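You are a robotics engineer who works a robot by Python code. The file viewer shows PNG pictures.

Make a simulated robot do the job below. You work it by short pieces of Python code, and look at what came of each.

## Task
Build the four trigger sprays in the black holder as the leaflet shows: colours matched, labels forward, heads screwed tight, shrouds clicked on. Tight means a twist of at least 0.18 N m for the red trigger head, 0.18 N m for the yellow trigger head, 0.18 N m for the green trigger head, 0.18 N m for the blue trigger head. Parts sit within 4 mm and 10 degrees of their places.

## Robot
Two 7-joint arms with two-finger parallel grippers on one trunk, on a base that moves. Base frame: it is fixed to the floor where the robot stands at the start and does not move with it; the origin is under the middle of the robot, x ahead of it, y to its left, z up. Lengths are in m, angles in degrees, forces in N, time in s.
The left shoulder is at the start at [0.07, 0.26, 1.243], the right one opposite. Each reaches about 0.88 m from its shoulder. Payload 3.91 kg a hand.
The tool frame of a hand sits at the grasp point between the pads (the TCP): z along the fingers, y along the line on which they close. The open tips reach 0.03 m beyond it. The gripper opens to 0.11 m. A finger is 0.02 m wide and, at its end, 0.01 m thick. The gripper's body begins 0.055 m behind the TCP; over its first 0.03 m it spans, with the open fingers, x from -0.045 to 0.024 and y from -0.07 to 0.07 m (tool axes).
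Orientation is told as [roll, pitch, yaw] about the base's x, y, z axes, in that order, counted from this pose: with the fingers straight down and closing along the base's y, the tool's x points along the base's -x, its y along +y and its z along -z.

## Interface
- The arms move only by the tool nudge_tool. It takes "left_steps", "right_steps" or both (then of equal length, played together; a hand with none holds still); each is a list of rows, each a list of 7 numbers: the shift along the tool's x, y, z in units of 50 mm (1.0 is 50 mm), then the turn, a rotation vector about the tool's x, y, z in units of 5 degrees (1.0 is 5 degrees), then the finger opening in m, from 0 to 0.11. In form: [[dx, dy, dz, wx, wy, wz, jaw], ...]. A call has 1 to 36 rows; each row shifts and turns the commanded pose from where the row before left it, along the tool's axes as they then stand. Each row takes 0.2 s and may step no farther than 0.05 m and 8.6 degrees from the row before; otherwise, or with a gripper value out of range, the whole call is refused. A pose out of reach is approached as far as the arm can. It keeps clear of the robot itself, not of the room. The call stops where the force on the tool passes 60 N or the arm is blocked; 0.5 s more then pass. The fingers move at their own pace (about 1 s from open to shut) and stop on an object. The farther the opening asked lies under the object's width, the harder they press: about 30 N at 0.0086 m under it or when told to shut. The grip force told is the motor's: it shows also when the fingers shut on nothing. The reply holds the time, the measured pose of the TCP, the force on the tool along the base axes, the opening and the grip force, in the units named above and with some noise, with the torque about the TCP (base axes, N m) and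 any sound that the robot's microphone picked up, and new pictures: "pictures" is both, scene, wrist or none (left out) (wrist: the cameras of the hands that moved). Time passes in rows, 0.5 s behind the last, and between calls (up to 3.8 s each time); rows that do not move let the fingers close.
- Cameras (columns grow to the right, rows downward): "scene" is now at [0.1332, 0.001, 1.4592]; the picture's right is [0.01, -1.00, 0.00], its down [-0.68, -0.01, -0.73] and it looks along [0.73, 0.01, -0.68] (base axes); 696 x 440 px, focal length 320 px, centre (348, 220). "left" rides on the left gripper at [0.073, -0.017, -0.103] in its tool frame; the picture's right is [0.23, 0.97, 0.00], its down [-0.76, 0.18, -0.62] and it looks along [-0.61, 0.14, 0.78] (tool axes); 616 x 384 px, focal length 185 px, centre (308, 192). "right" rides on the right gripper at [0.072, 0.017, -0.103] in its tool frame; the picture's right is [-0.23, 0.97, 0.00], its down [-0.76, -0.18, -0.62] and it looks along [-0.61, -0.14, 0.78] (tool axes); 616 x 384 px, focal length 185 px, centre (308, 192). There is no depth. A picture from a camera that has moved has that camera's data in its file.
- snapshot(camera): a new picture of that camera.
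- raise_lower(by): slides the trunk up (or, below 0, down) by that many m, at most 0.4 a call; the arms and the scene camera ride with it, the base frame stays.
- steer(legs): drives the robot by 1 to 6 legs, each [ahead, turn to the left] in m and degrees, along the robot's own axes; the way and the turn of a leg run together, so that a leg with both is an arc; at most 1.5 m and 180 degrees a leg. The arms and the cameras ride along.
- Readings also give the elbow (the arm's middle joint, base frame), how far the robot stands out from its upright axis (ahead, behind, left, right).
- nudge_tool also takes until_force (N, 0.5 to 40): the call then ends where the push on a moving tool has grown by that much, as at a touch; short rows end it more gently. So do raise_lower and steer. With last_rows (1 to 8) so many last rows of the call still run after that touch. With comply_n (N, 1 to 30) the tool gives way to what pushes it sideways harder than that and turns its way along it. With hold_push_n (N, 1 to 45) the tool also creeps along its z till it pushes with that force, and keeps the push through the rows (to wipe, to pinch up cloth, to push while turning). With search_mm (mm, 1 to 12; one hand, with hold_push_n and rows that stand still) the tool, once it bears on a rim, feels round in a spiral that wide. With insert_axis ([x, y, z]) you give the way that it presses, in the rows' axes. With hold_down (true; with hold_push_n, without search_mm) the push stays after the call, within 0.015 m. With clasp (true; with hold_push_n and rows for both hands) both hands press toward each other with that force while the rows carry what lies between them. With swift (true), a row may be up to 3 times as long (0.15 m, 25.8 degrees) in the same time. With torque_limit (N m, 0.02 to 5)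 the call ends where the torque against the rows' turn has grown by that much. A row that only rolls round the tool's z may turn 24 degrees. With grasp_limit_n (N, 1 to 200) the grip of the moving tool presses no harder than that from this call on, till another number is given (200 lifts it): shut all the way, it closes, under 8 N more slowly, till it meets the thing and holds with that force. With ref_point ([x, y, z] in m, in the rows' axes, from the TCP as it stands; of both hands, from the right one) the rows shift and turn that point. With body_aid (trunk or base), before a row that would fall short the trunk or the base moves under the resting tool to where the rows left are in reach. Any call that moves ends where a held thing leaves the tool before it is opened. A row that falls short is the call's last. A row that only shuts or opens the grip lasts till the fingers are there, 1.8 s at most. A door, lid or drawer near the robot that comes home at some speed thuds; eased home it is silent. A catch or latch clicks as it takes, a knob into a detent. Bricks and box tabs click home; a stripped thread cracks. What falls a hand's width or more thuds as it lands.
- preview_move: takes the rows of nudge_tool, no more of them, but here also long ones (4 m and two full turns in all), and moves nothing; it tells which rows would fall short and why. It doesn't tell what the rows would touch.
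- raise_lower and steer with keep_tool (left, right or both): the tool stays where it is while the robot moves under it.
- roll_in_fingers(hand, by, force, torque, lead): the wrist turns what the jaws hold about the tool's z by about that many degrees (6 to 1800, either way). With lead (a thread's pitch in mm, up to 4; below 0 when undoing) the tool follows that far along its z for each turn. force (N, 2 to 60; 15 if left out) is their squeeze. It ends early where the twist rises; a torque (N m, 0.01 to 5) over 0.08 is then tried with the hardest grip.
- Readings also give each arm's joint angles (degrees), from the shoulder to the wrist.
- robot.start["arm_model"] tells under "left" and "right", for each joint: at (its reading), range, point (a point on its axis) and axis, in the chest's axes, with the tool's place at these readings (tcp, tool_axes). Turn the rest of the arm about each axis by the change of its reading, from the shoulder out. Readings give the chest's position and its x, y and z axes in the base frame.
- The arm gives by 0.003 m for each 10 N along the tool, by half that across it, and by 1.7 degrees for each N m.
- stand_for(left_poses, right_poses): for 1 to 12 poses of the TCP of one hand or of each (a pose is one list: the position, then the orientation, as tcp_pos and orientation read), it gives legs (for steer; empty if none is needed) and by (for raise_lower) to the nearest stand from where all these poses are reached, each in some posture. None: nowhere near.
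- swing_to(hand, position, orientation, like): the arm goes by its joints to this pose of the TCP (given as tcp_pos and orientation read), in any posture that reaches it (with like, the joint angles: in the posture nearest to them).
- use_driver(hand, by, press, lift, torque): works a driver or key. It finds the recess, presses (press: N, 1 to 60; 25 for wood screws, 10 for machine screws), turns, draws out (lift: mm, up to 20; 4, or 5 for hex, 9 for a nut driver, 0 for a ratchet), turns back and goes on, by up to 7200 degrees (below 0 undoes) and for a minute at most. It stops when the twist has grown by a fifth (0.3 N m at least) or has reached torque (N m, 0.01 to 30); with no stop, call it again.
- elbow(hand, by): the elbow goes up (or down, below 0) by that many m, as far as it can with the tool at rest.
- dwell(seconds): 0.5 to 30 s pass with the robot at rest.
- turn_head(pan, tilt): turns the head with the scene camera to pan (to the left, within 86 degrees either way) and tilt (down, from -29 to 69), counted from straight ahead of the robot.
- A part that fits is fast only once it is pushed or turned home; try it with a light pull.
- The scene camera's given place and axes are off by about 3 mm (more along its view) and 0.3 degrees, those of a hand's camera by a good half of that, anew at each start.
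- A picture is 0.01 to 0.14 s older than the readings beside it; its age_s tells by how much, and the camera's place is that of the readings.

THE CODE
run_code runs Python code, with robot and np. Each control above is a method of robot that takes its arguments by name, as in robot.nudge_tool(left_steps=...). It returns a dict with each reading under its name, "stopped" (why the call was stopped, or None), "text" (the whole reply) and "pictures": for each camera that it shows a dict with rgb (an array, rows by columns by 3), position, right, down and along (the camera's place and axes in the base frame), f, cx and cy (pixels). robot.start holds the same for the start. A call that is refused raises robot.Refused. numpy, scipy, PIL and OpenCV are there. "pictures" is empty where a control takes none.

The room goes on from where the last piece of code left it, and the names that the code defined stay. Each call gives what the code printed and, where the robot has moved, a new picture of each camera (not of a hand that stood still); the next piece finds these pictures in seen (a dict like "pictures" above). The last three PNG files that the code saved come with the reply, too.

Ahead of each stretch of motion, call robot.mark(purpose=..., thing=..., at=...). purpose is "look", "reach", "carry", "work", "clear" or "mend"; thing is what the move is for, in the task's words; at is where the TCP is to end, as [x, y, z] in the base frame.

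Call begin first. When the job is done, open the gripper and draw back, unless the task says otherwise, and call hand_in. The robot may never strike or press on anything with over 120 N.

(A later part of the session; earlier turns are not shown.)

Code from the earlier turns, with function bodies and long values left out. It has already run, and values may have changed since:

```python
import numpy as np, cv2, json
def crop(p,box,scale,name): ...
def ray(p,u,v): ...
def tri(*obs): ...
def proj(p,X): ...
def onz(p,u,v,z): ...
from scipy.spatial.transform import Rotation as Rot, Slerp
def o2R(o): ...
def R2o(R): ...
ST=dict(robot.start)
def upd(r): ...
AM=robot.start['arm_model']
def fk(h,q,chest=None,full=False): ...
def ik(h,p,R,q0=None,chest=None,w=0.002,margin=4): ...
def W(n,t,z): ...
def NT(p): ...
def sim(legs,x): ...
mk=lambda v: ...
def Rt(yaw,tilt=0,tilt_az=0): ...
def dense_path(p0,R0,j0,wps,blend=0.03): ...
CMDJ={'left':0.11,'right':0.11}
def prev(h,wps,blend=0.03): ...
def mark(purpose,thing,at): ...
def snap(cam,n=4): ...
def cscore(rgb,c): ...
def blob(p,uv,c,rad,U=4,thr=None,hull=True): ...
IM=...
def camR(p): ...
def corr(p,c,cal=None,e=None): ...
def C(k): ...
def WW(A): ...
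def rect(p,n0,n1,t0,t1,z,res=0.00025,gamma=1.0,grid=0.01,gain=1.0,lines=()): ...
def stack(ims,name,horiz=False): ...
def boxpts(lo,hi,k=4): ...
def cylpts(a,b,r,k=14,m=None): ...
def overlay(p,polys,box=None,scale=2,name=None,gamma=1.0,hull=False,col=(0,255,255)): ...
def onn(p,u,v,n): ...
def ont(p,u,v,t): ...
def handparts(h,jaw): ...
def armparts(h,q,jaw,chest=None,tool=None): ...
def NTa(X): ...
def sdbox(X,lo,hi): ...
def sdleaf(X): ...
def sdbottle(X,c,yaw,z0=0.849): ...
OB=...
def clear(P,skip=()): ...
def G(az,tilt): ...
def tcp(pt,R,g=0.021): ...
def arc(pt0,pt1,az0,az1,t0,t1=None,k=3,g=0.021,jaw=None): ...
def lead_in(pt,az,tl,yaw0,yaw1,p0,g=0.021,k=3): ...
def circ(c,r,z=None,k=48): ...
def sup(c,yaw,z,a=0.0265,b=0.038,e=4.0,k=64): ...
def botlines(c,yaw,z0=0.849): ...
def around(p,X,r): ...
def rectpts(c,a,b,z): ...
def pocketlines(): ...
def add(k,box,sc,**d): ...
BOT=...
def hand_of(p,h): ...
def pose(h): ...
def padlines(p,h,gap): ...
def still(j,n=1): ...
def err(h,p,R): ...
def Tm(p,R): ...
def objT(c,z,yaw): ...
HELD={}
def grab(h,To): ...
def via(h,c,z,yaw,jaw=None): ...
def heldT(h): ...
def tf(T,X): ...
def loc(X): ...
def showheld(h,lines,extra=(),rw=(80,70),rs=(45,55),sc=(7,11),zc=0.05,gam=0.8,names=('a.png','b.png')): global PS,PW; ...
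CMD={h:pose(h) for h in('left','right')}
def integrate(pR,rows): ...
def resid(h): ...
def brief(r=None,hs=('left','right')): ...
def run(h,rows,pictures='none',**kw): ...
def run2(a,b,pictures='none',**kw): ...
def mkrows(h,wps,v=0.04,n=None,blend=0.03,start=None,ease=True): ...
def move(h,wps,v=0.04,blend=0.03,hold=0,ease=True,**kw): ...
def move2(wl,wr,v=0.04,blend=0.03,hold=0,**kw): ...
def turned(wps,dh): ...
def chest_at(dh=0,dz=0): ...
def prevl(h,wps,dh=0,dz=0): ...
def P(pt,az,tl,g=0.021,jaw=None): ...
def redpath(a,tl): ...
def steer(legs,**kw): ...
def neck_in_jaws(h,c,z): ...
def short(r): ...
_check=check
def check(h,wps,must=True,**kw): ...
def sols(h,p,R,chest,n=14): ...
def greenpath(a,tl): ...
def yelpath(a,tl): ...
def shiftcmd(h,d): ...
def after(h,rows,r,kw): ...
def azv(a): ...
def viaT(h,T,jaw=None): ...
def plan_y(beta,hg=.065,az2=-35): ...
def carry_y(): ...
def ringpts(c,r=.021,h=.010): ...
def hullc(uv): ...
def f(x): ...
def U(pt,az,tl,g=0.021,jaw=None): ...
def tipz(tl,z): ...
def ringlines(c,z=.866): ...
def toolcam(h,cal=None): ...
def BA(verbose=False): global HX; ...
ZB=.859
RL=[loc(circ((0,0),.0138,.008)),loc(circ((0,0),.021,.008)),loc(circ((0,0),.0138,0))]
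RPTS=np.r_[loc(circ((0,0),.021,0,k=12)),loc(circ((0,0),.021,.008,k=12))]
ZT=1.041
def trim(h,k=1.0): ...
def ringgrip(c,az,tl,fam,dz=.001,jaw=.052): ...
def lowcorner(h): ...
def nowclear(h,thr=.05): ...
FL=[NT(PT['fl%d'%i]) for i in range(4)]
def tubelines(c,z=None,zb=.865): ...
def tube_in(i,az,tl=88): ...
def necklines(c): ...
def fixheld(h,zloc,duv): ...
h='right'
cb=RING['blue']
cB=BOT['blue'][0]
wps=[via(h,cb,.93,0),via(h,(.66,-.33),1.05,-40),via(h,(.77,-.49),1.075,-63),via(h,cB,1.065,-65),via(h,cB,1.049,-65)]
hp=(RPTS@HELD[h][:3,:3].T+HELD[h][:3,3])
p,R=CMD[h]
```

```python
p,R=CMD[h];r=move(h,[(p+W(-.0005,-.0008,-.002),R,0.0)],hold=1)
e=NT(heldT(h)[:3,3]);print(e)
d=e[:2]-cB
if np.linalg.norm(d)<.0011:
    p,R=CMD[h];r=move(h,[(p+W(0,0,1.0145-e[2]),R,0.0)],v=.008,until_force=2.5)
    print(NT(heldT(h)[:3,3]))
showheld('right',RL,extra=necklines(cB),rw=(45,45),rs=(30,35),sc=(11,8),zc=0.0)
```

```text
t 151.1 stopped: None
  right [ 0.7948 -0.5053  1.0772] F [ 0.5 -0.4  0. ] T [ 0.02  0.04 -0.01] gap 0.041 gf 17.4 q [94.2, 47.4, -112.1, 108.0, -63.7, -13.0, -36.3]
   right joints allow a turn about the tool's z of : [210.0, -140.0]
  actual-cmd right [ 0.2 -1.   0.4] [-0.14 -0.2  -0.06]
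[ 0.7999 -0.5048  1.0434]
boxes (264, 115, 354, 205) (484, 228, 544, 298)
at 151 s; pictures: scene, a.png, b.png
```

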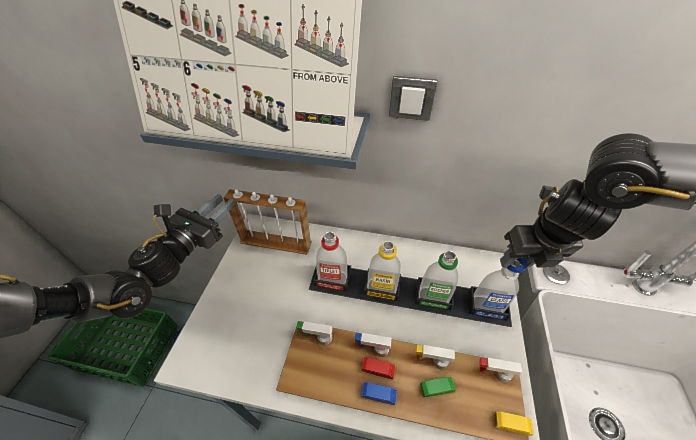

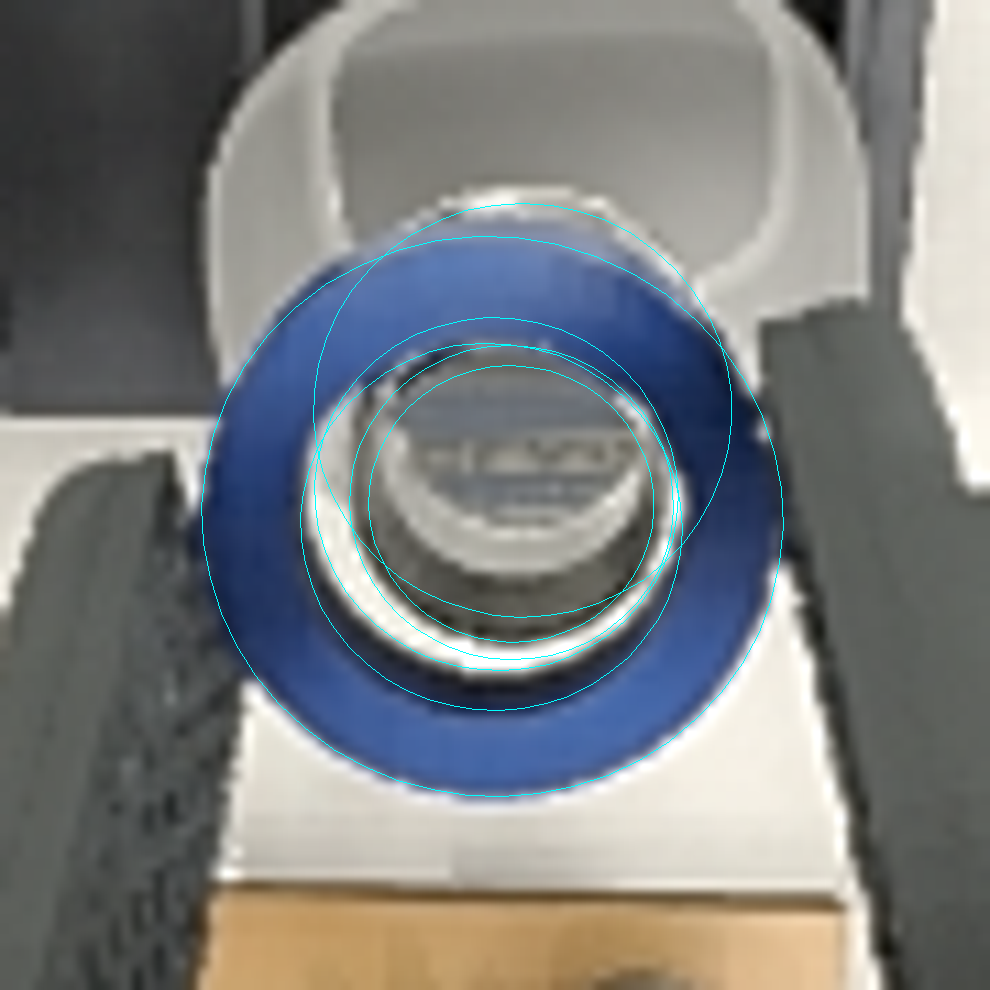

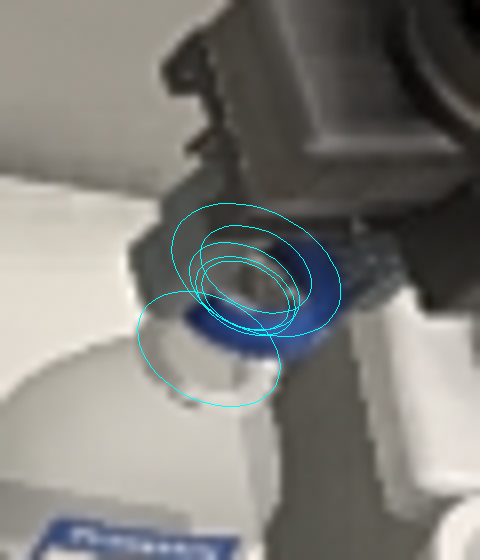

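```python
p,R=CMD[h];r=move(h,[(p+W(-.0002,-.0007,-.003),R,0.0),(p+W(-.0002,-.0007,1.0145-e[2]),R,0.0)],v=.008,blend=0,until_force=2.5)
print(NT(heldT(h)[:3,3]))
showheld('right',RL,extra=necklines(cB),rw=(45,45),rs=(30,35),sc=(9,12),zc=0.0)
```

```text
t 153.0 stopped: None
  right [ 0.793  -0.5056  1.0482] F [ 0.   0.4 -0.2] T [0.02 0.02 0.01] gap 0.041 gf 17.6 q [90.4, 47.2, -112.5, 105.7, -60.3, -14.9, -38.7]
   right joints allow a turn about the tool's z of : [210.0, -140.0]
  actual-cmd right [-2.3 -1.   0.1] [ 0.41 -0.02 -0.04]
[ 0.7971 -0.5052  1.0141]
boxes (264, 115, 354, 205) (479, 237, 539, 307)
at 153 s; pictures: scene, right, a.png, b.png
```

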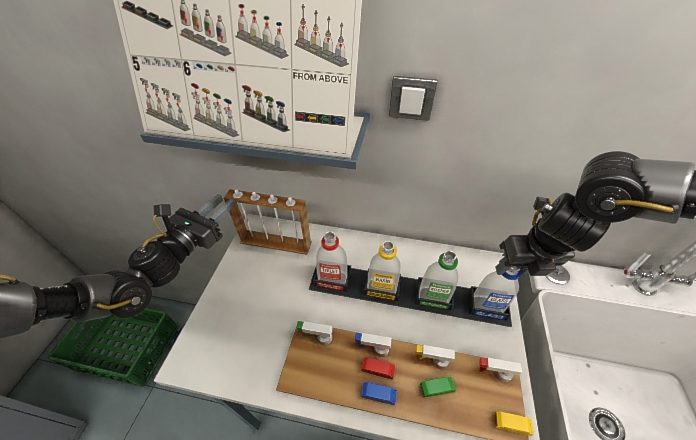

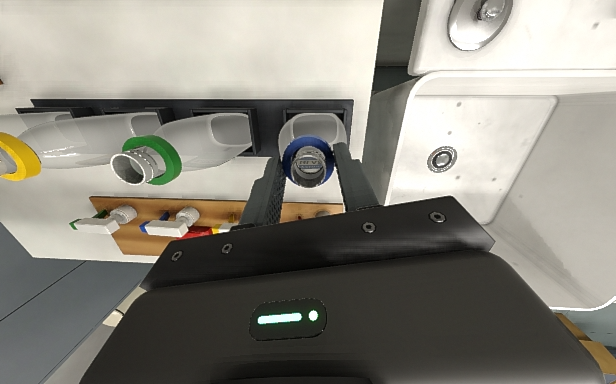

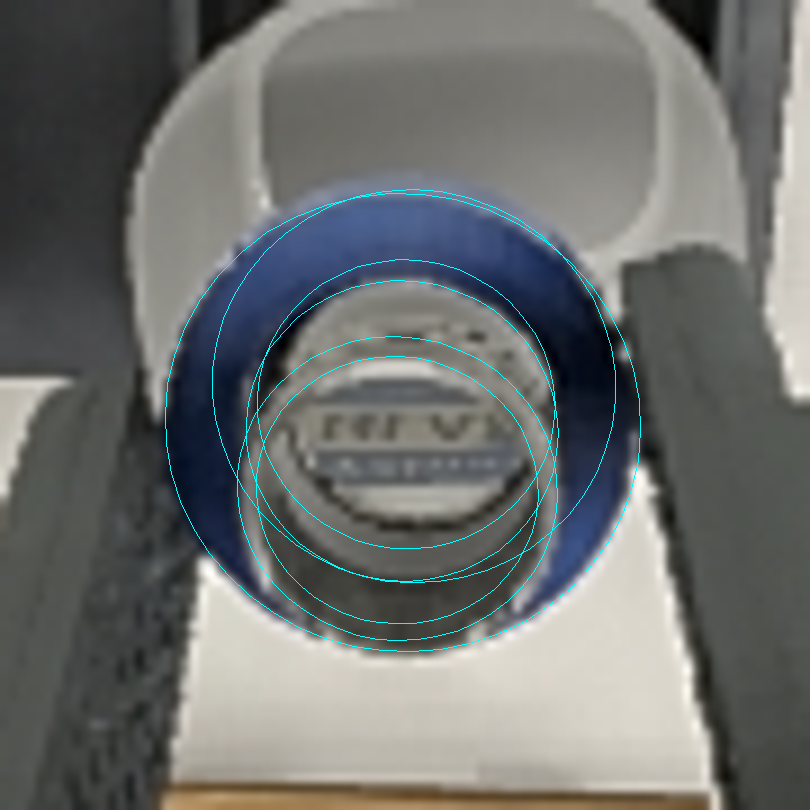

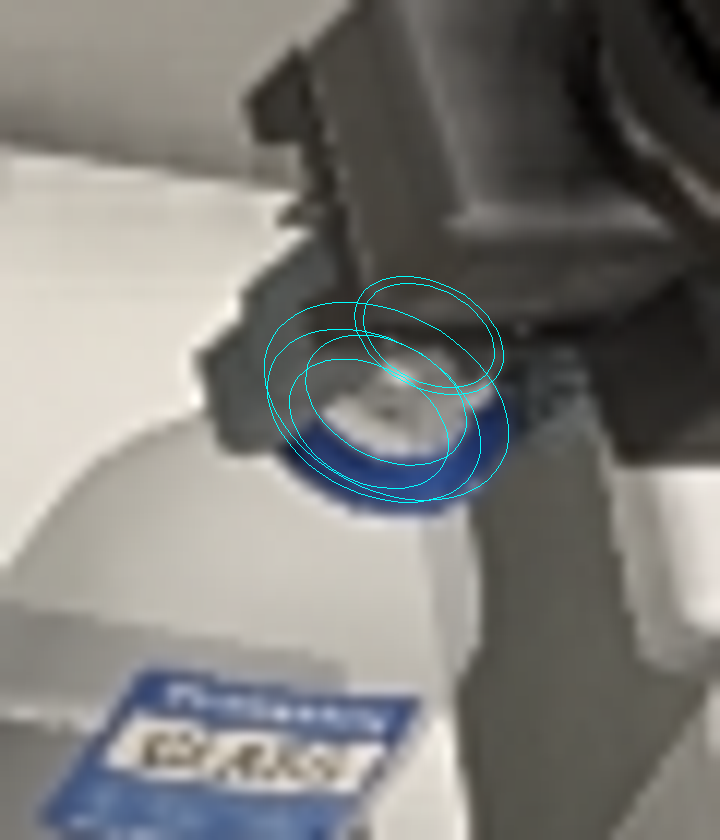

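```python
PL=corr(snap('left',4),'left');IM['L30']=(snap('left',4),'left')
overlay(PL,[],(180,60,460,260),4,'a.png',.8)
print(NT(pose('left')[0]),ST['left_joint angles'],resid('left'))
def tubeT(c,z,yaw=0,lean=0,lean_az=180):
    # frame at flange top; lean: top leans toward lean_az
    ax=np.cross([0,0,1],W(np.cos(np.radians(lean_az)),np.sin(np.radians(lean_az)),0))
    R=Rot.from_rotvec(np.radians(lean)*ax).as_matrix()@Rot.from_euler('z',yaw+17,degrees=True).as_matrix()
    return Tm(W(c[0],c[1],z),R)
def tube_through(c,zc,s,yaw,lean,lean_az=180):
    # tube passes through point (c,zc), flange top is s above it along the axis
    T=tubeT(c,zc,yaw,lean,lean_az);T[:3,3]+=T[:3,2]*s;return T
TPTS=np.r_[cylpts([0,0,-.172],[0,0,0],.0025),cylpts([0,0,-.002],[0,0,0],.012),cylpts([0,0,0],[0,0,.016],.004)]
for tl in (88,93,96):
  for lean in (2,4,6):
    g=P((*FL[0][:2],1.048),0,tl,.022,.008);H=np.linalg.inv(Tm(g[0],g[1]))@tubeT(FL[0],1.0355)
    T=tube_through(FL[0],1.028,.184,0,lean)@np.linalg.inv(H)
    Pp={k:T[:3,3]+v@T[:3,:3].T for k,v in handparts('left',.008).items()}
    Pg={k:g[0]+v@g[1].T for k,v in handparts('left',.008).items()}
    print(tl,lean,{k:round(sdbox(NTa(v),*OB['shelf']).min()*1000) for k,v in Pp.items()},'rack',round(min(sdbox(NTa(v),*OB['rack']).min() for v in Pg.values())*1000,1))
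```

```text
[0.827  0.1845 1.0537] [50.8, 50.7, -102.3, 78.7, 45.8, -1.7, -105.6] (array([-0.3, -0.1, -0. ]), array([ 0.12, -0.23,  0.18]))
88 2 {'f1': 3, 'f2': 3, 'body': 1, 'motor': 31, 'j7': 46, 'cam': 61, 'cable': 91} rack 1.7
88 4 {'f1': 3, 'f2': 3, 'body': 8, 'motor': 38, 'j7': 53, 'cam': 65, 'cable': 97} rack 1.7
88 6 {'f1': 3, 'f2': 3, 'body': 16, 'motor': 46, 'j7': 61, 'cam': 70, 'cable': 104} rack 1.7
93 2 {'f1': 2, 'f2': 2, 'body': 3, 'motor': 33, 'j7': 47, 'cam': 59, 'cable': 91} rack 1.4
93 4 {'f1': 2, 'f2': 2, 'body': 10, 'motor': 40, 'j7': 55, 'cam': 64, 'cable': 98} rack 1.4
93 6 {'f1': 2, 'f2': 2, 'body': 17, 'motor': 47, 'j7': 62, 'cam': 70, 'cable': 105} rack 1.4
96 2 {'f1': 2, 'f2': 2, 'body': 3, 'motor': 33, 'j7': 48, 'cam': 58, 'cable': 92} rack 0.8
96 4 {'f1': 2, 'f2': 2, 'body': 11, 'motor': 41, 'j7': 56, 'cam': 64, 'cable': 99} rack 0.8
96 6 {'f1': 2, 'f2': 2, 'body': 19, 'motor': 49, 'j7': 64, 'cam': 71, 'cable': 107} rack 0.8
at 153 s; pictures: a.png
```

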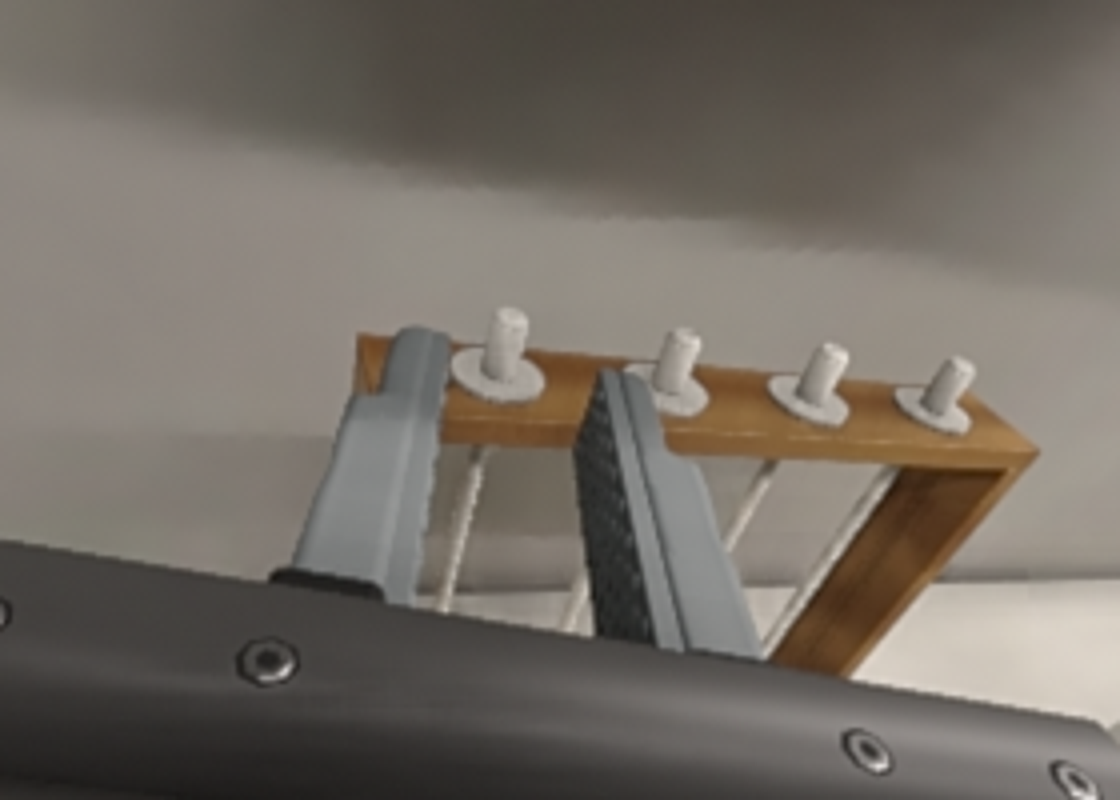

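```python
def rotn(a,ax): return Rot.from_rotvec(np.radians(a)*W(*ax)).as_matrix()
park=(W(.64,-.71,1.10),rotn(22,(1,0,0))@G(5,0),.056)
p,R=CMD['right'];wr=[(p+[0,0,.04],R,.056),(W(.74,-.57,1.10),rotn(8,(1,0,0))@G(10,8),.056),park]
CMDJ['right']=.056;check('right',wr,skip=('bot_blue',));CMDJ['right']=0.0
TL=.172
def tipT(tip,yaw,lean,laz=180):
    return tube_through(tip[:2],tip[2],TL,yaw,lean,laz)
def tube_out(i,c,y1,y2,lean2=8,laz2=180):
    f=FL[i];mid=((f[1]+c[1])/2)
    return [tube_through(f,1.028,.02,0,0),tube_through(f,1.028,.10,y1*.6,3),tube_through(f,1.028,.170,y1,6),tipT((f[0]-.001,f[1],1.042),y1,14),
            tipT((.84,f[1]-.005,1.052),y1,14),tipT((.79,mid,1.065),(y1+y2)/2,11,(180+laz2)/2),tipT((c[0],c[1]+.02,1.062),y2,lean2,laz2),tipT((*c,1.052),y2,lean2,laz2)]
def tube_down(c,y2,lean2=8,laz2=180,y3=None,zf=1.044):
    y3=y2 if y3 is None else y3
    return [tube_through(c,ZT,.15,y2,lean2*.8,laz2),tube_through(c,ZT,.08,(y2+y3)/2,lean2*.25,laz2),tube_through(c,ZT,.035,y3,0),tubeT(c,zf,y3)]
def simtube(i,az,c,y1,y2,lean2=8,laz2=180,y3=None,chest=None,q0=None,col='red'):
    g=P((*FL[i][:2],1.048),az,88,.021,.008);HELD['left']=np.linalg.inv(Tm(g[0],g[1]))@tubeT(FL[i],1.0355)
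    j=CMDJ['left'];CMDJ['left']=.008
    q,_,_=ik('left',g[0],g[1],q0,chest)
    w1=[viaT('left',T,.008) for T in tube_out(i,c,y1,y2,lean2,laz2)];w2=[viaT('left',T,.008) for T in tube_down(c,y2,lean2,laz2,y3)]
    q=_check('left',w1,start=g[:2],q0=q,pv=False,blend=.012,chest=chest)
    q=_check('left',w2,start=w1[-1][:2],q0=q,pv=False,blend=.012,chest=chest)
    CMDJ['left']=j;return q
simtube(0,-15,BOT['red'][0],10,0)
simtube(1,-5,BOT['yellow'][0],0,-20,4)
simtube(2,0,BOT['green'][0],0,-35,4)
simtube(3,0,BOT['blue'][0],0,-42,4)
```

```text
near: {'tap': (-5, 'cam', 0.83)} ikerr 0.0 q [  99.   90. -111.  110.  -69.   15.  -67.]
   every row is in reach
 near: {'shelf': (-4, 'f2', 0.47), 'rack': (2, 'f1', 0.0), 'leaflet': (9, 'f2', 0.47)} ikerr 0.0 q [  49.   30.  -95.  126.   70.  -39. -168.]
 near: {'shelf': (22, 'f2', 0.0), 'leaflet': (29, 'f2', 0.0), 'bot_red': (6, 'f1', 0.99)} ikerr 0.0 q [  43.   27. -101.   98.   60.  -28. -142.]
 near: {'shelf': (-4, 'f2', 0.4), 'rack': (2, 'f1', 0.0), 'leaflet': (9, 'f2', 0.4)} ikerr 0.0 q [  55.   15.  -97.  117.   59.  -47. -159.]
 near: {'bot_red': (20, 'body', 0.99), 'bot_yellow': (6, 'f1', 0.99)} ikerr 0.0 q [  44.   14. -103.   91.   54.  -28. -141.]
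 near: {'shelf': (-4, 'f2', 0.36), 'rack': (2, 'f1', 0.0), 'leaflet': (10, 'f2', 0.36)} ikerr 4.2 q [  68.    0. -109.  102.   52.  -50. -137.]
 near: {'bot_green': (6, 'f1', 0.99), 'bot_yellow': (14, 'body', 0.99)} ikerr 0.0 q [  53.   -3. -117.   75.   51.  -31. -124.]
 near: {'shelf': (-4, 'f2', 0.32), 'rack': (2, 'f1', 0.0), 'leaflet': (10, 'f2', 0.32), 'bot_red': (16, 'body', 0.0)} ikerr 6.3 q [  65.  -15. -102.   82.   33.  -42. -126.]
 near: {'bot_green': (10, 'body', 0.97), 'bot_blue': (6, 'f1', 0.99)} ikerr 0.0 q [  48.  -20. -111.   51.   37.  -20. -118.]
at 153 s; pictures: scene
```

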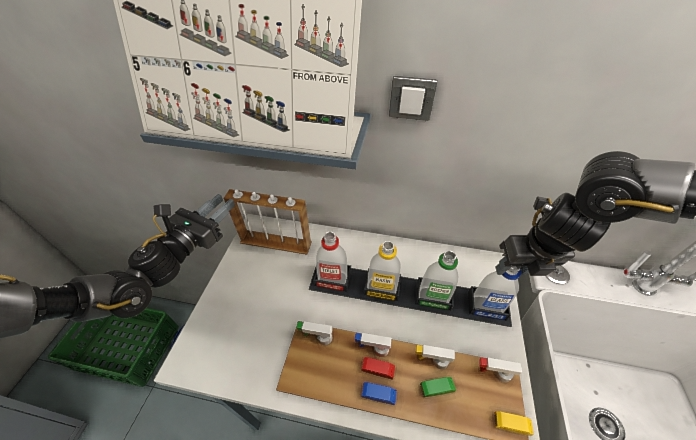

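```python
print(AM['left']['range'],AM['right']['range'],ST['chest position'])
def tube_out(i,c,y1,y2,lean2=8,laz2=180):
    f=FL[i];mid=((f[1]+c[1])/2)
    return [tube_through(f,1.028,.02,0,0),tube_through(f,1.028,.10,y1*.6,3),tube_through(f,1.028,.168,y1,6),tipT((f[0]-.001,f[1],1.040),y1,15),
            tipT((.86,f[1],1.040),y1,15),tipT((.82,f[1]-.01,1.042),y1,12),tipT((.785,f[1]-.06,1.06),y1*.7+y2*.3,8),tipT((c[0]-.005,c[1]+.04,1.064),y2,lean2,laz2),tipT((*c,1.052),y2,lean2,laz2)]
def qtrace(h,wps,start,q,chest=None,blend=.012):
    pp,RR,jj=dense_path(start[0],start[1],CMDJ[h],wps,blend);Q=[];em=0
    for i in list(range(0,len(pp),15))+[len(pp)-1]:
        q,e,er=ik(h,pp[i],RR[i].as_matrix(),q,chest,margin=1);Q.append(q);em=max(em,e)
    Q=np.array(Q);return Q.min(0).round(),Q.max(0).round(),round(em*1000,1)
for dz in (0,-.08,-.14):
    ch=chest_at(0,dz);print('--',dz)
    for i,(az,col,y1,y2,l2) in enumerate([(-15,'red',5,0,8),(-10,'yellow',0,-15,4),(-10,'green',0,-25,4),(-10,'blue',0,-30,4)]):
        simtube(i,az,BOT[col][0],y1,y2,l2,chest=ch)
```

```text
[[-66.0, 170.0], [-23.0, 147.0], [-147.0, 147.0], [2.0, 144.0], [-84.0, 84.0], [-115.0, 115.0], [-172.0, 172.0]] [[-66.0, 170.0], [-23.0, 147.0], [-147.0, 147.0], [2.0, 144.0], [-84.0, 84.0], [-115.0, 115.0], [-172.0, 172.0]] [0.2933, -0.1734, 1.4064]
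-- 0
 near: {'shelf': (6, 'f2', 0.45), 'rack': (2, 'f1', 0.0), 'leaflet': (19, 'f2', 0.45)} ikerr 0.0 q [  49.   30.  -95.  126.   69.  -39. -168.]
 near: {'shelf': (22, 'f2', 0.0), 'leaflet': (29, 'f2', 0.0), 'bot_red': (6, 'f1', 0.99)} ikerr 0.0 q [  42.   27. -100.   99.   60.  -28. -143.]
 near: {'shelf': (6, 'f2', 0.39), 'rack': (2, 'f1', 0.0), 'leaflet': (19, 'f2', 0.39)} ikerr 0.0 q [  54.   15.  -96.  117.   59.  -47. -159.]
 near: {'bot_red': (20, 'body', 0.99), 'bot_yellow': (6, 'f1', 0.99)} ikerr 0.0 q [  44.   14. -103.   91.   54.  -28. -141.]
 near: {'shelf': (6, 'f2', 0.35), 'rack': (2, 'f1', 0.0), 'leaflet': (19, 'f2', 0.35)} ikerr 0.0 q [  59.    1.  -98.  102.   45.  -46. -145.]
 near: {'bot_green': (6, 'f1', 0.99), 'bot_yellow': (14, 'body', 0.99)} ikerr 0.0 q [  46.   -1. -104.   77.   45.  -25. -133.]
 near: {'shelf': (6, 'f2', 0.31), 'rack': (2, 'f1', 0.0), 'leaflet': (19, 'f2', 0.31), 'bot_red': (30, 'body', 0.0)} ikerr 0.0 q [  58.  -16.  -95.   81.   33.  -40. -137.]
 near: {'bot_green': (13, 'body', 0.97), 'bot_blue': (6, 'f1', 0.99)} ikerr 0.0 q [  44.  -21. -102.   51.   36.  -17. -127.]
-- -0.08
 near: {'shelf': (6, 'f2', 0.45), 'rack': (2, 'f1', 0.0), 'leaflet': (19, 'f2', 0.45)} ikerr 0.8 q [  13.   -9.  -10.  133.  -21.  -52. -171.]
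 near: {'shelf': (22, 'f2', 0.0), 'leaflet': (29, 'f2', 0.0), 'bot_red': (6, 'f1', 0.99)} ikerr 0.6 q [  21.   24.  -58.  114.   31.  -31. -161.]
 near: {'shelf': (6, 'f2', 0.39), 'rack': (2, 'f1', 0.0), 'leaflet': (19, 'f2', 0.39)} ikerr 0.0 q [  61.   14.  -90.  123.   57.  -59. -161.]
 near: {'bot_red': (20, 'body', 0.99), 'bot_yellow': (6, 'f1', 0.99)} ikerr 0.0 q [  49.   16. -100.  104.   53.  -38. -147.]
 near: {'shelf': (6, 'f2', 0.35), 'rack': (2, 'f1', 0.0), 'leaflet': (19, 'f2', 0.35)} ikerr 0.0 q [  68.    1.  -94.  109.   38.  -57. -138.]
 near: {'bot_green': (6, 'f1', 0.99), 'bot_yellow': (14, 'body', 0.99)} ikerr 0.0 q [  54.    1. -104.   90.   44.  -37. -135.]
 near: {'shelf': (6, 'f2', 0.31), 'rack': (2, 'f1', 0.0), 'leaflet': (19, 'f2', 0.31), 'bot_red': (30, 'body', 0.0)} ikerr 0.0 q [  66.  -16.  -89.   88.   26.  -49. -132.]
 near: {'bot_green': (13, 'body', 0.97), 'bot_blue': (6, 'f1', 0.99)} ikerr 0.0 q [  52.  -17. -101.   68.   34.  -30. -129.]
-- -0.14
 near: {'shelf': (6, 'f2', 0.45), 'table': (30, 'elbow', 1.0), 'rack': (2, 'f1', 0.0), 'leaflet': (19, 'f2', 0.45)} ikerr 0.1 q [  31.    9.  -34.  136.   14.  -64. -171.]
 near: {'shelf': (22, 'f2', 0.0), 'table': (27, 'elbow', 0.28), 'leaflet': (29, 'f2', 0.0), 'bot_red': (6, 'f1', 0.99)} ikerr 0.0 q [  15.   13.  -36.  121.   12.  -40. -168.]
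 near: {'shelf': (6, 'f2', 0.39), 'rack': (2, 'f1', 0.0), 'leaflet': (19, 'f2', 0.39)} ikerr 0.0 q [  71.   14.  -89.  125.   51.  -68. -153.]
 near: {'bot_red': (20, 'body', 0.99), 'bot_yellow': (6, 'f1', 0.99)} ikerr 0.0 q [  55.   16.  -99.  112.   54.  -47. -149.]
 near: {'shelf': (6, 'f2', 0.35), 'rack': (2, 'f1', 0.0), 'leaflet': (19, 'f2', 0.35)} ikerr 0.0 q [  80.    2.  -92.  111.   23.  -64. -119.]
 near: {'bot_green': (6, 'f1', 0.99), 'bot_yellow': (14, 'body', 0.99)} ikerr 0.0 q [  66.    1. -110.   97.   46.  -48. -128.]
 near: {'shelf': (6, 'f2', 0.31), 'rack': (2, 'f1', 0.0), 'leaflet': (19, 'f2', 0.31), 'bot_red': (30, 'body', 0.0)} ikerr 0.0 q [  73.  -16.  -84.   90.   16.  -55. -124.]
 near: {'bot_green': (13, 'body', 0.97), 'bot_blue': (6, 'f1', 0.99)} ikerr 0.0 q [  60.  -16. -101.   76.   31.  -40. -124.]
at 153 s; pictures: none, as the robot has not moved
```

```python
park=(W(.61,-.68,1.10),rotn(22,(1,0,0))@G(5,0),.056)
p,R=CMD['right'];wr=[(p+[0,0,.04],R,.056),(W(.70,-.55,1.10),rotn(8,(1,0,0))@G(10,8),.056),park]
CMDJ['right']=.056;check('right',wr,skip=('bot_blue',));CMDJ['right']=0.0
gl=P((*FL[0][:2],1.048),-15,88,.021,.028)
wl=[(gl[0]-.015*W(*azv(-15),0)+[0,0,.001] if len(azv(-15))==2 else gl[0]-.015*azv(-15)+[0,0,.001],gl[1],.028),gl]
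print(NT(wl[0][0]),NT(gl[0]))
check('left',wl)
mark('clear','blue colour ring',park[0])
r=run('right',still(.056,1))
mark('reach','dip tube',gl[0])
r=move2(wl,wr,v=.04,hold=1)
PL=corr(snap('left',3),'left')
overlay(PL,sum([tubelines(f) for f in FL],[])+padlines(PL,'left',.028),(250,110,380,220),8,'a.png',.8)
print(NT(pose('left')[0]),lowcorner('left'))
```

```text
near: {'tap': (25, 'cam', 0.9)} ikerr 0.0 q [  99.   93. -111.  120.  -67.   12.  -60.]
   every row is in reach
[0.8572 0.1766 1.0497] [0.8717 0.1727 1.0487]
 near: {'rack': (2, 'f1', 0.98)} ikerr 0.0 q [  52.   44. -101.   69.   42.   -0. -102.]
   every row is in reach
t 153.6 stopped: None
  right [ 0.7929 -0.5056  1.0479] F [-0.7 -1.3  0.3] T [0.01 0.05 0.04] gap 0.0561 gf 0.1 q [90.4, 47.2, -112.5, 105.7, -60.3, -14.9, -38.7]
   right_mean force : [-0.03, -0.11, 0.37]
   right joints allow a turn about the tool's z of : [210.0, -140.0]
  actual-cmd right [-2.4 -1.  -0.2] [ 0.39 -0.01 -0.05]
t 156.0 stopped: None
  left [0.8712 0.1739 1.0479] F [-0.4  0.   0.6] T [ 0.    0.01 -0.03] gap 0.0276 gf 0.0 q [52.4, 44.8, -100.1, 70.1, 42.0, -0.4, -102.6]
  right [ 0.6075 -0.6781  1.0999] F [-0.7  0.  -0.5] T [0.   0.01 0.01] gap 0.0561 gf 0.0 q [94.3, 93.4, -105.8, 120.6, -67.7, 12.1, -59.2]
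   left joints allow a turn about the tool's z of : [90.0, -360.0]
   right joints allow a turn about the tool's z of : [230.0, -110.0]
  actual-cmd left [ 0.3  0.4 -1.1] [ 0.24 -0.24  0.11]
  actual-cmd right [-1.8  0.3  1.5] [-0.07  0.02 -0.4 ]
[0.872  0.1731 1.0477] (np.float64(1.0366371483084083), array([0.901 , 0.1654, 1.0467]))
at 156 s; pictures: scene, right, left, a.png
```

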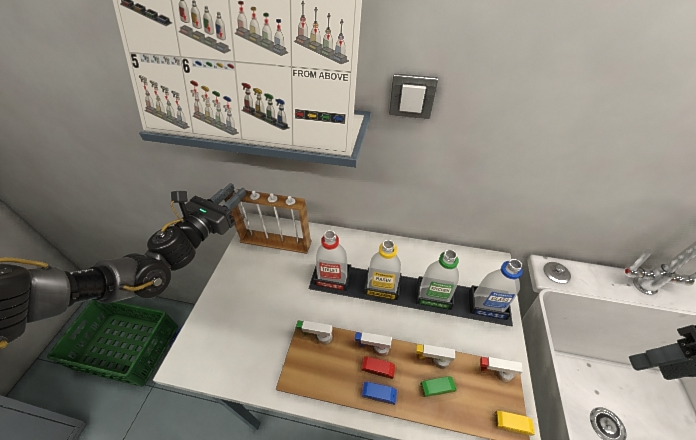

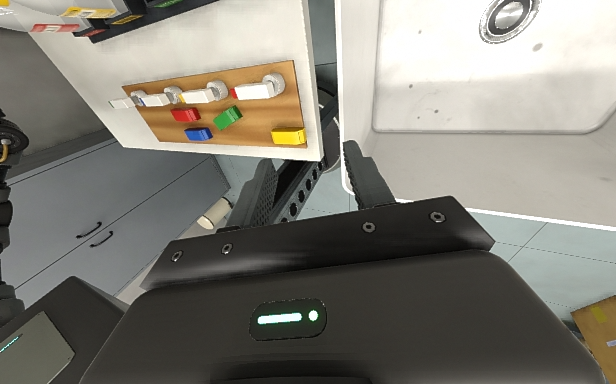

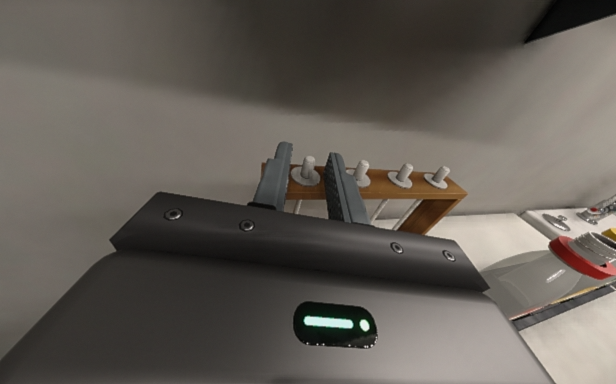

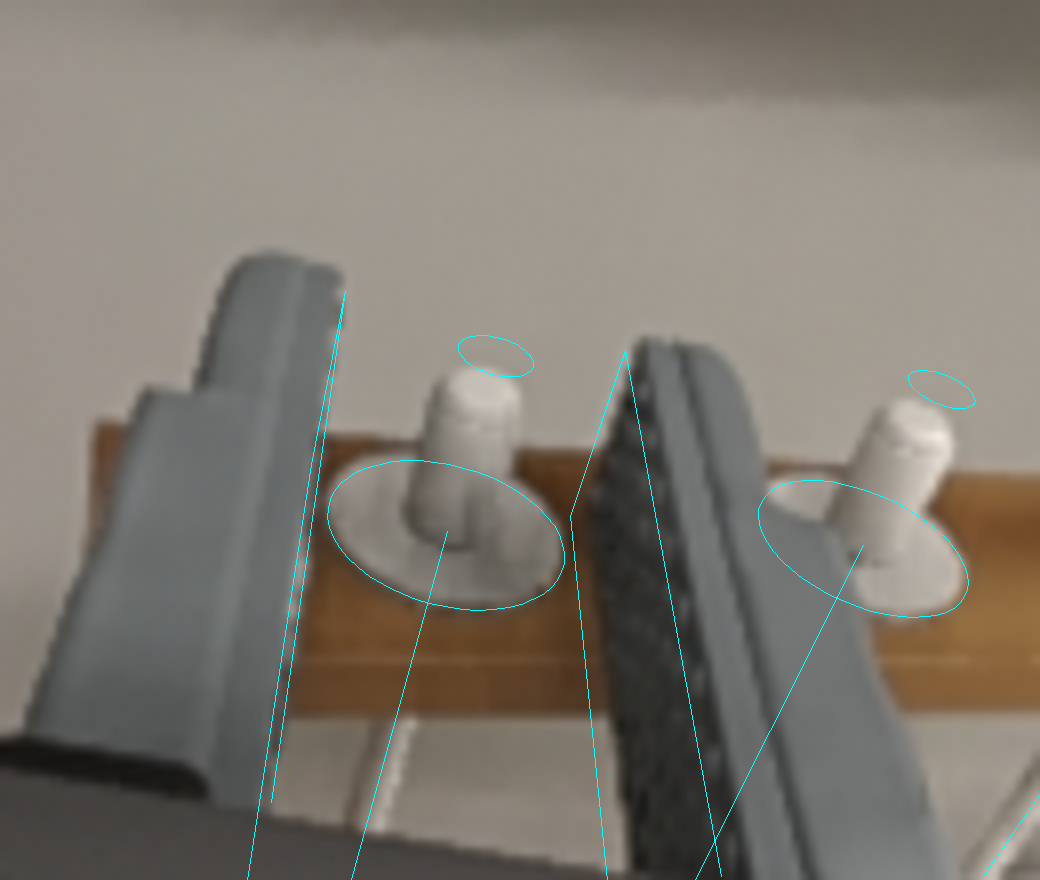

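```python
h='left';p,R=CMD[h]
rows=mkrows(h,[(p+[0,0,.0008],R,0.0)])
r=run(h,rows+still(0.0,1),grasp_limit_n=18)
TUBE=[np.c_[.012*np.cos(np.linspace(0,2*np.pi,49)),.012*np.sin(np.linspace(0,2*np.pi,49)),np.zeros(49)],np.c_[.004*np.cos(np.linspace(0,2*np.pi,25)),.004*np.sin(np.linspace(0,2*np.pi,25)),np.full(25,.016)],np.array([[0,0,0],[0,0,-TL]])]
grab(h,tubeT(FL[0],1.0355))
showheld('left',TUBE,rw=(60,60),rs=(45,55),sc=(8,8),zc=0.0)
print(NT(pose('left')[0]))
```

```text
t 157.7 stopped: None
  left [0.8706 0.174  1.0491] F [-0.1  0.2 -0.2] T [ 0.01 -0.   -0.05] gap 0.008 gf 23.1 q [52.5, 45.0, -100.1, 70.4, 41.8, -0.5, -102.7]
   left joints allow a turn about the tool's z of : [90.0, -360.0]
  actual-cmd left [-1.1  1.4 -1.5] [ 0.29 -0.13  0.3 ]
boxes (246, 115, 366, 235) (192, 138, 282, 248)
[0.8706 0.1741 1.048 ]
at 158 s; pictures: scene, left, a.png, b.png
```

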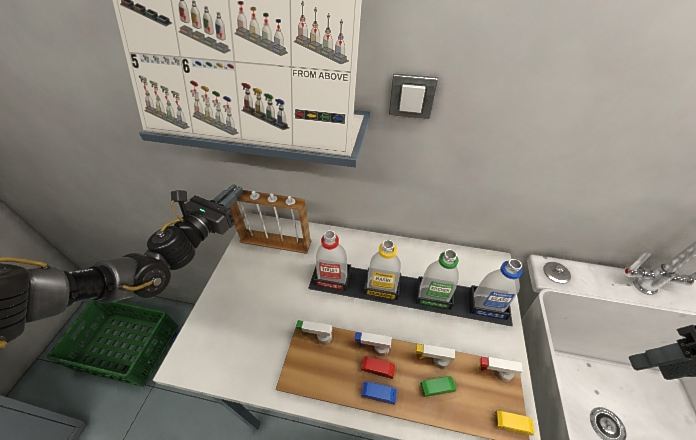

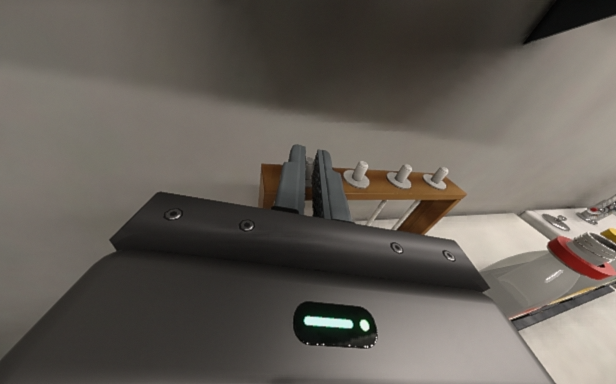

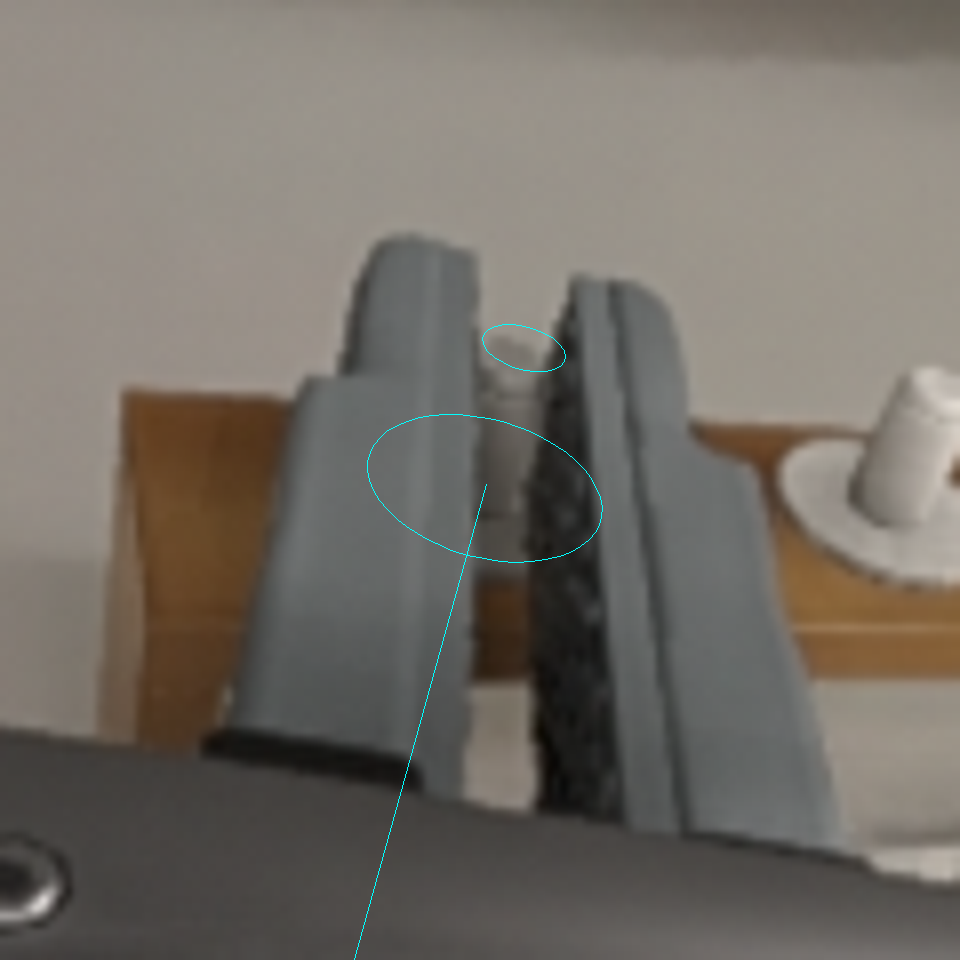

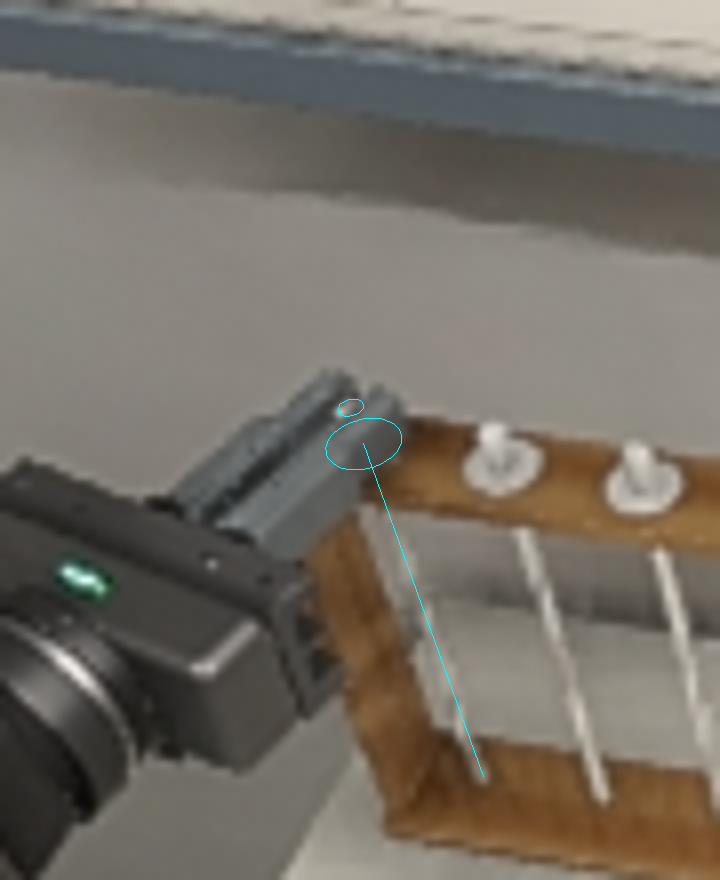

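```python
cR=BOT['red'][0]
Ts=tube_out(0,cR,5,-8,8)
wps=[viaT(h,T,0.0) for T in Ts]
check(h,wps,blend=.012)
mark('carry','dip tube',viaT(h,tubeT(cR,1.044,-8))[0])
w1=[viaT(h,T,0.0) for T in Ts[:2]+[tube_through(FL[0],1.028,.15,4.5,5)]]
r=move(h,w1,v=.025,blend=.012)
shelf=[WW([[.809,-.157,1.237],[.809,.282,1.237]]),WW([[.809,-.157,1.237],[.985,-.157,1.237]]),WW([[.985,-.157,1.237],[.985,.282,1.237]]),WW([[.809,-.157,1.258],[.809,.282,1.258]])]
showheld('left',TUBE,extra=shelf,rw=(300,190),rs=(60,70),sc=(1.7,7),zc=-0.08)
```

```text
near: {'shelf': (7, 'f2', 0.46), 'rack': (2, 'f1', 0.0), 'leaflet': (20, 'f2', 0.46)} ikerr 0.0 q [  54.   37.  -97.  126.   56.  -36. -153.]
   every row is in reach
t 159.8 stopped: None
  left [0.8546 0.1733 1.1888] F [-0.4  0.1 -0.5] T [0.   0.01 0.02] gap 0.008 gf 23.2 q [61.0, 56.1, -97.1, 95.6, 39.0, -15.3, -111.5]
   left joints allow a turn about the tool's z of : [70.0, -300.0]
  actual-cmd left [-1.9 -0.9  0.8] [ 0.06 -0.18 -0.05]
boxes (0, 44, 590, 384) (170, 108, 290, 248)
at 160 s; pictures: scene, left, a.png, b.png
```

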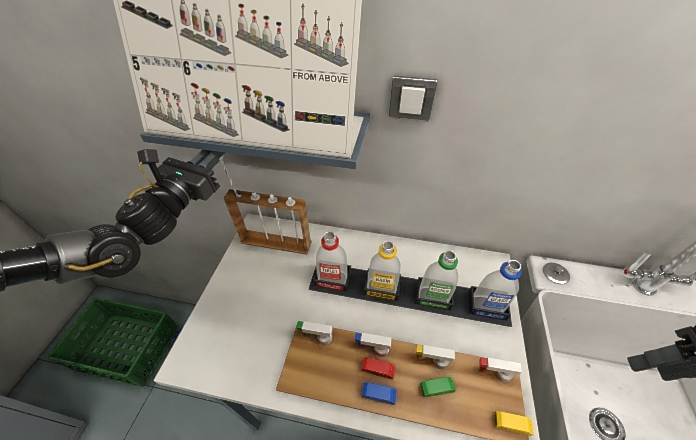

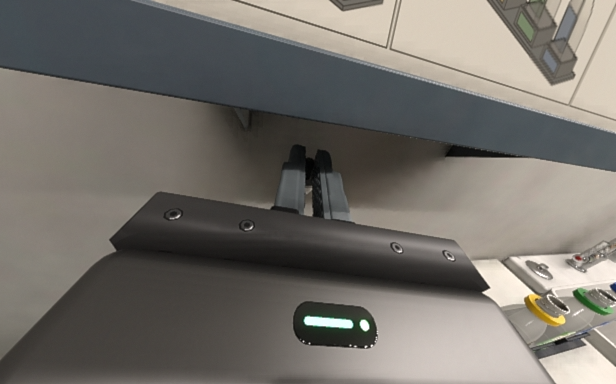

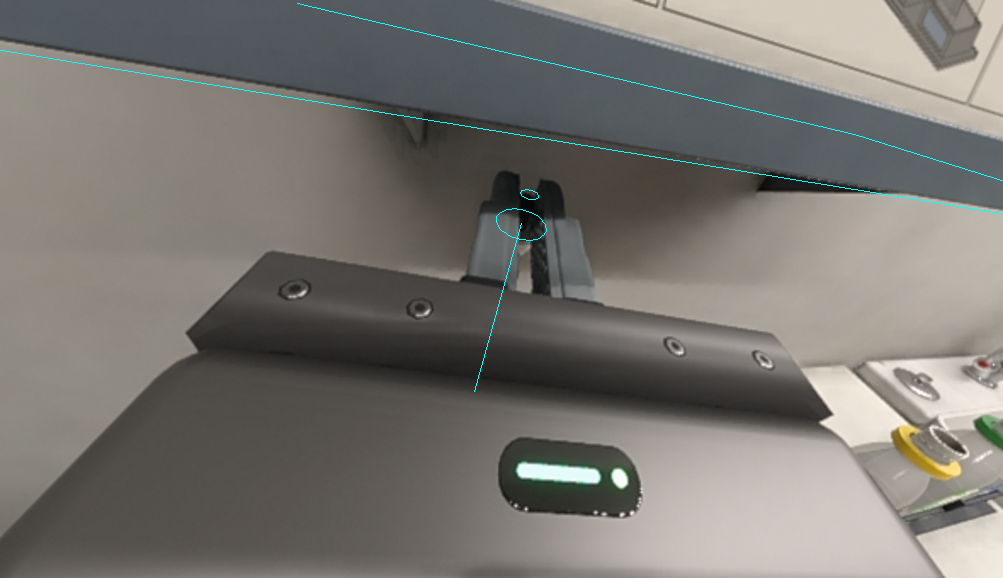

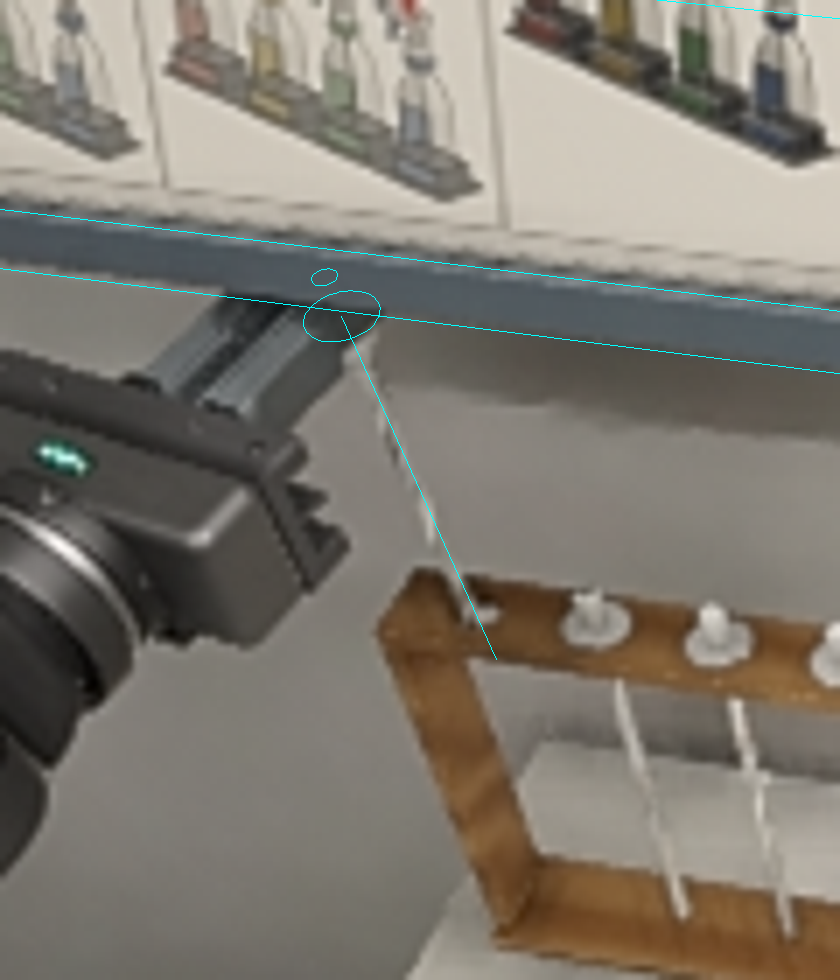

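```python
IM['L31']=(snap('left',4),'left')
w2=[viaT(h,T,0.0) for T in Ts[2:4]]
r=move(h,w2,v=.015,blend=.01,until_force=4)
showheld('left',TUBE,extra=shelf,rw=(300,190),rs=(45,55),sc=(1.2,9),zc=-0.10)
print(NT(tf(heldT(h),[0,0,-TL])));nowclear(h)
```

```text
t 162.2 stopped: None
  left [0.8196 0.1705 1.2113] F [-0.1 -0.6  0.3] T [-0.01  0.02  0.02] gap 0.008 gf 23.0 q [57.4, 57.3, -98.4, 99.6, 53.4, -11.9, -119.7]
   left joints allow a turn about the tool's z of : [50.0, -300.0]
  actual-cmd left [-2.6 -0.6 -0.2] [ 0.12 -0.28  0.17]
boxes (0, 55, 587, 384) (180, 122, 270, 232)
[0.8892 0.1673 1.0402]
{'shelf': (7, 'f2'), 'leaflet': (20, 'f2')}
at 162 s; pictures: scene, left, a.png, b.png
```

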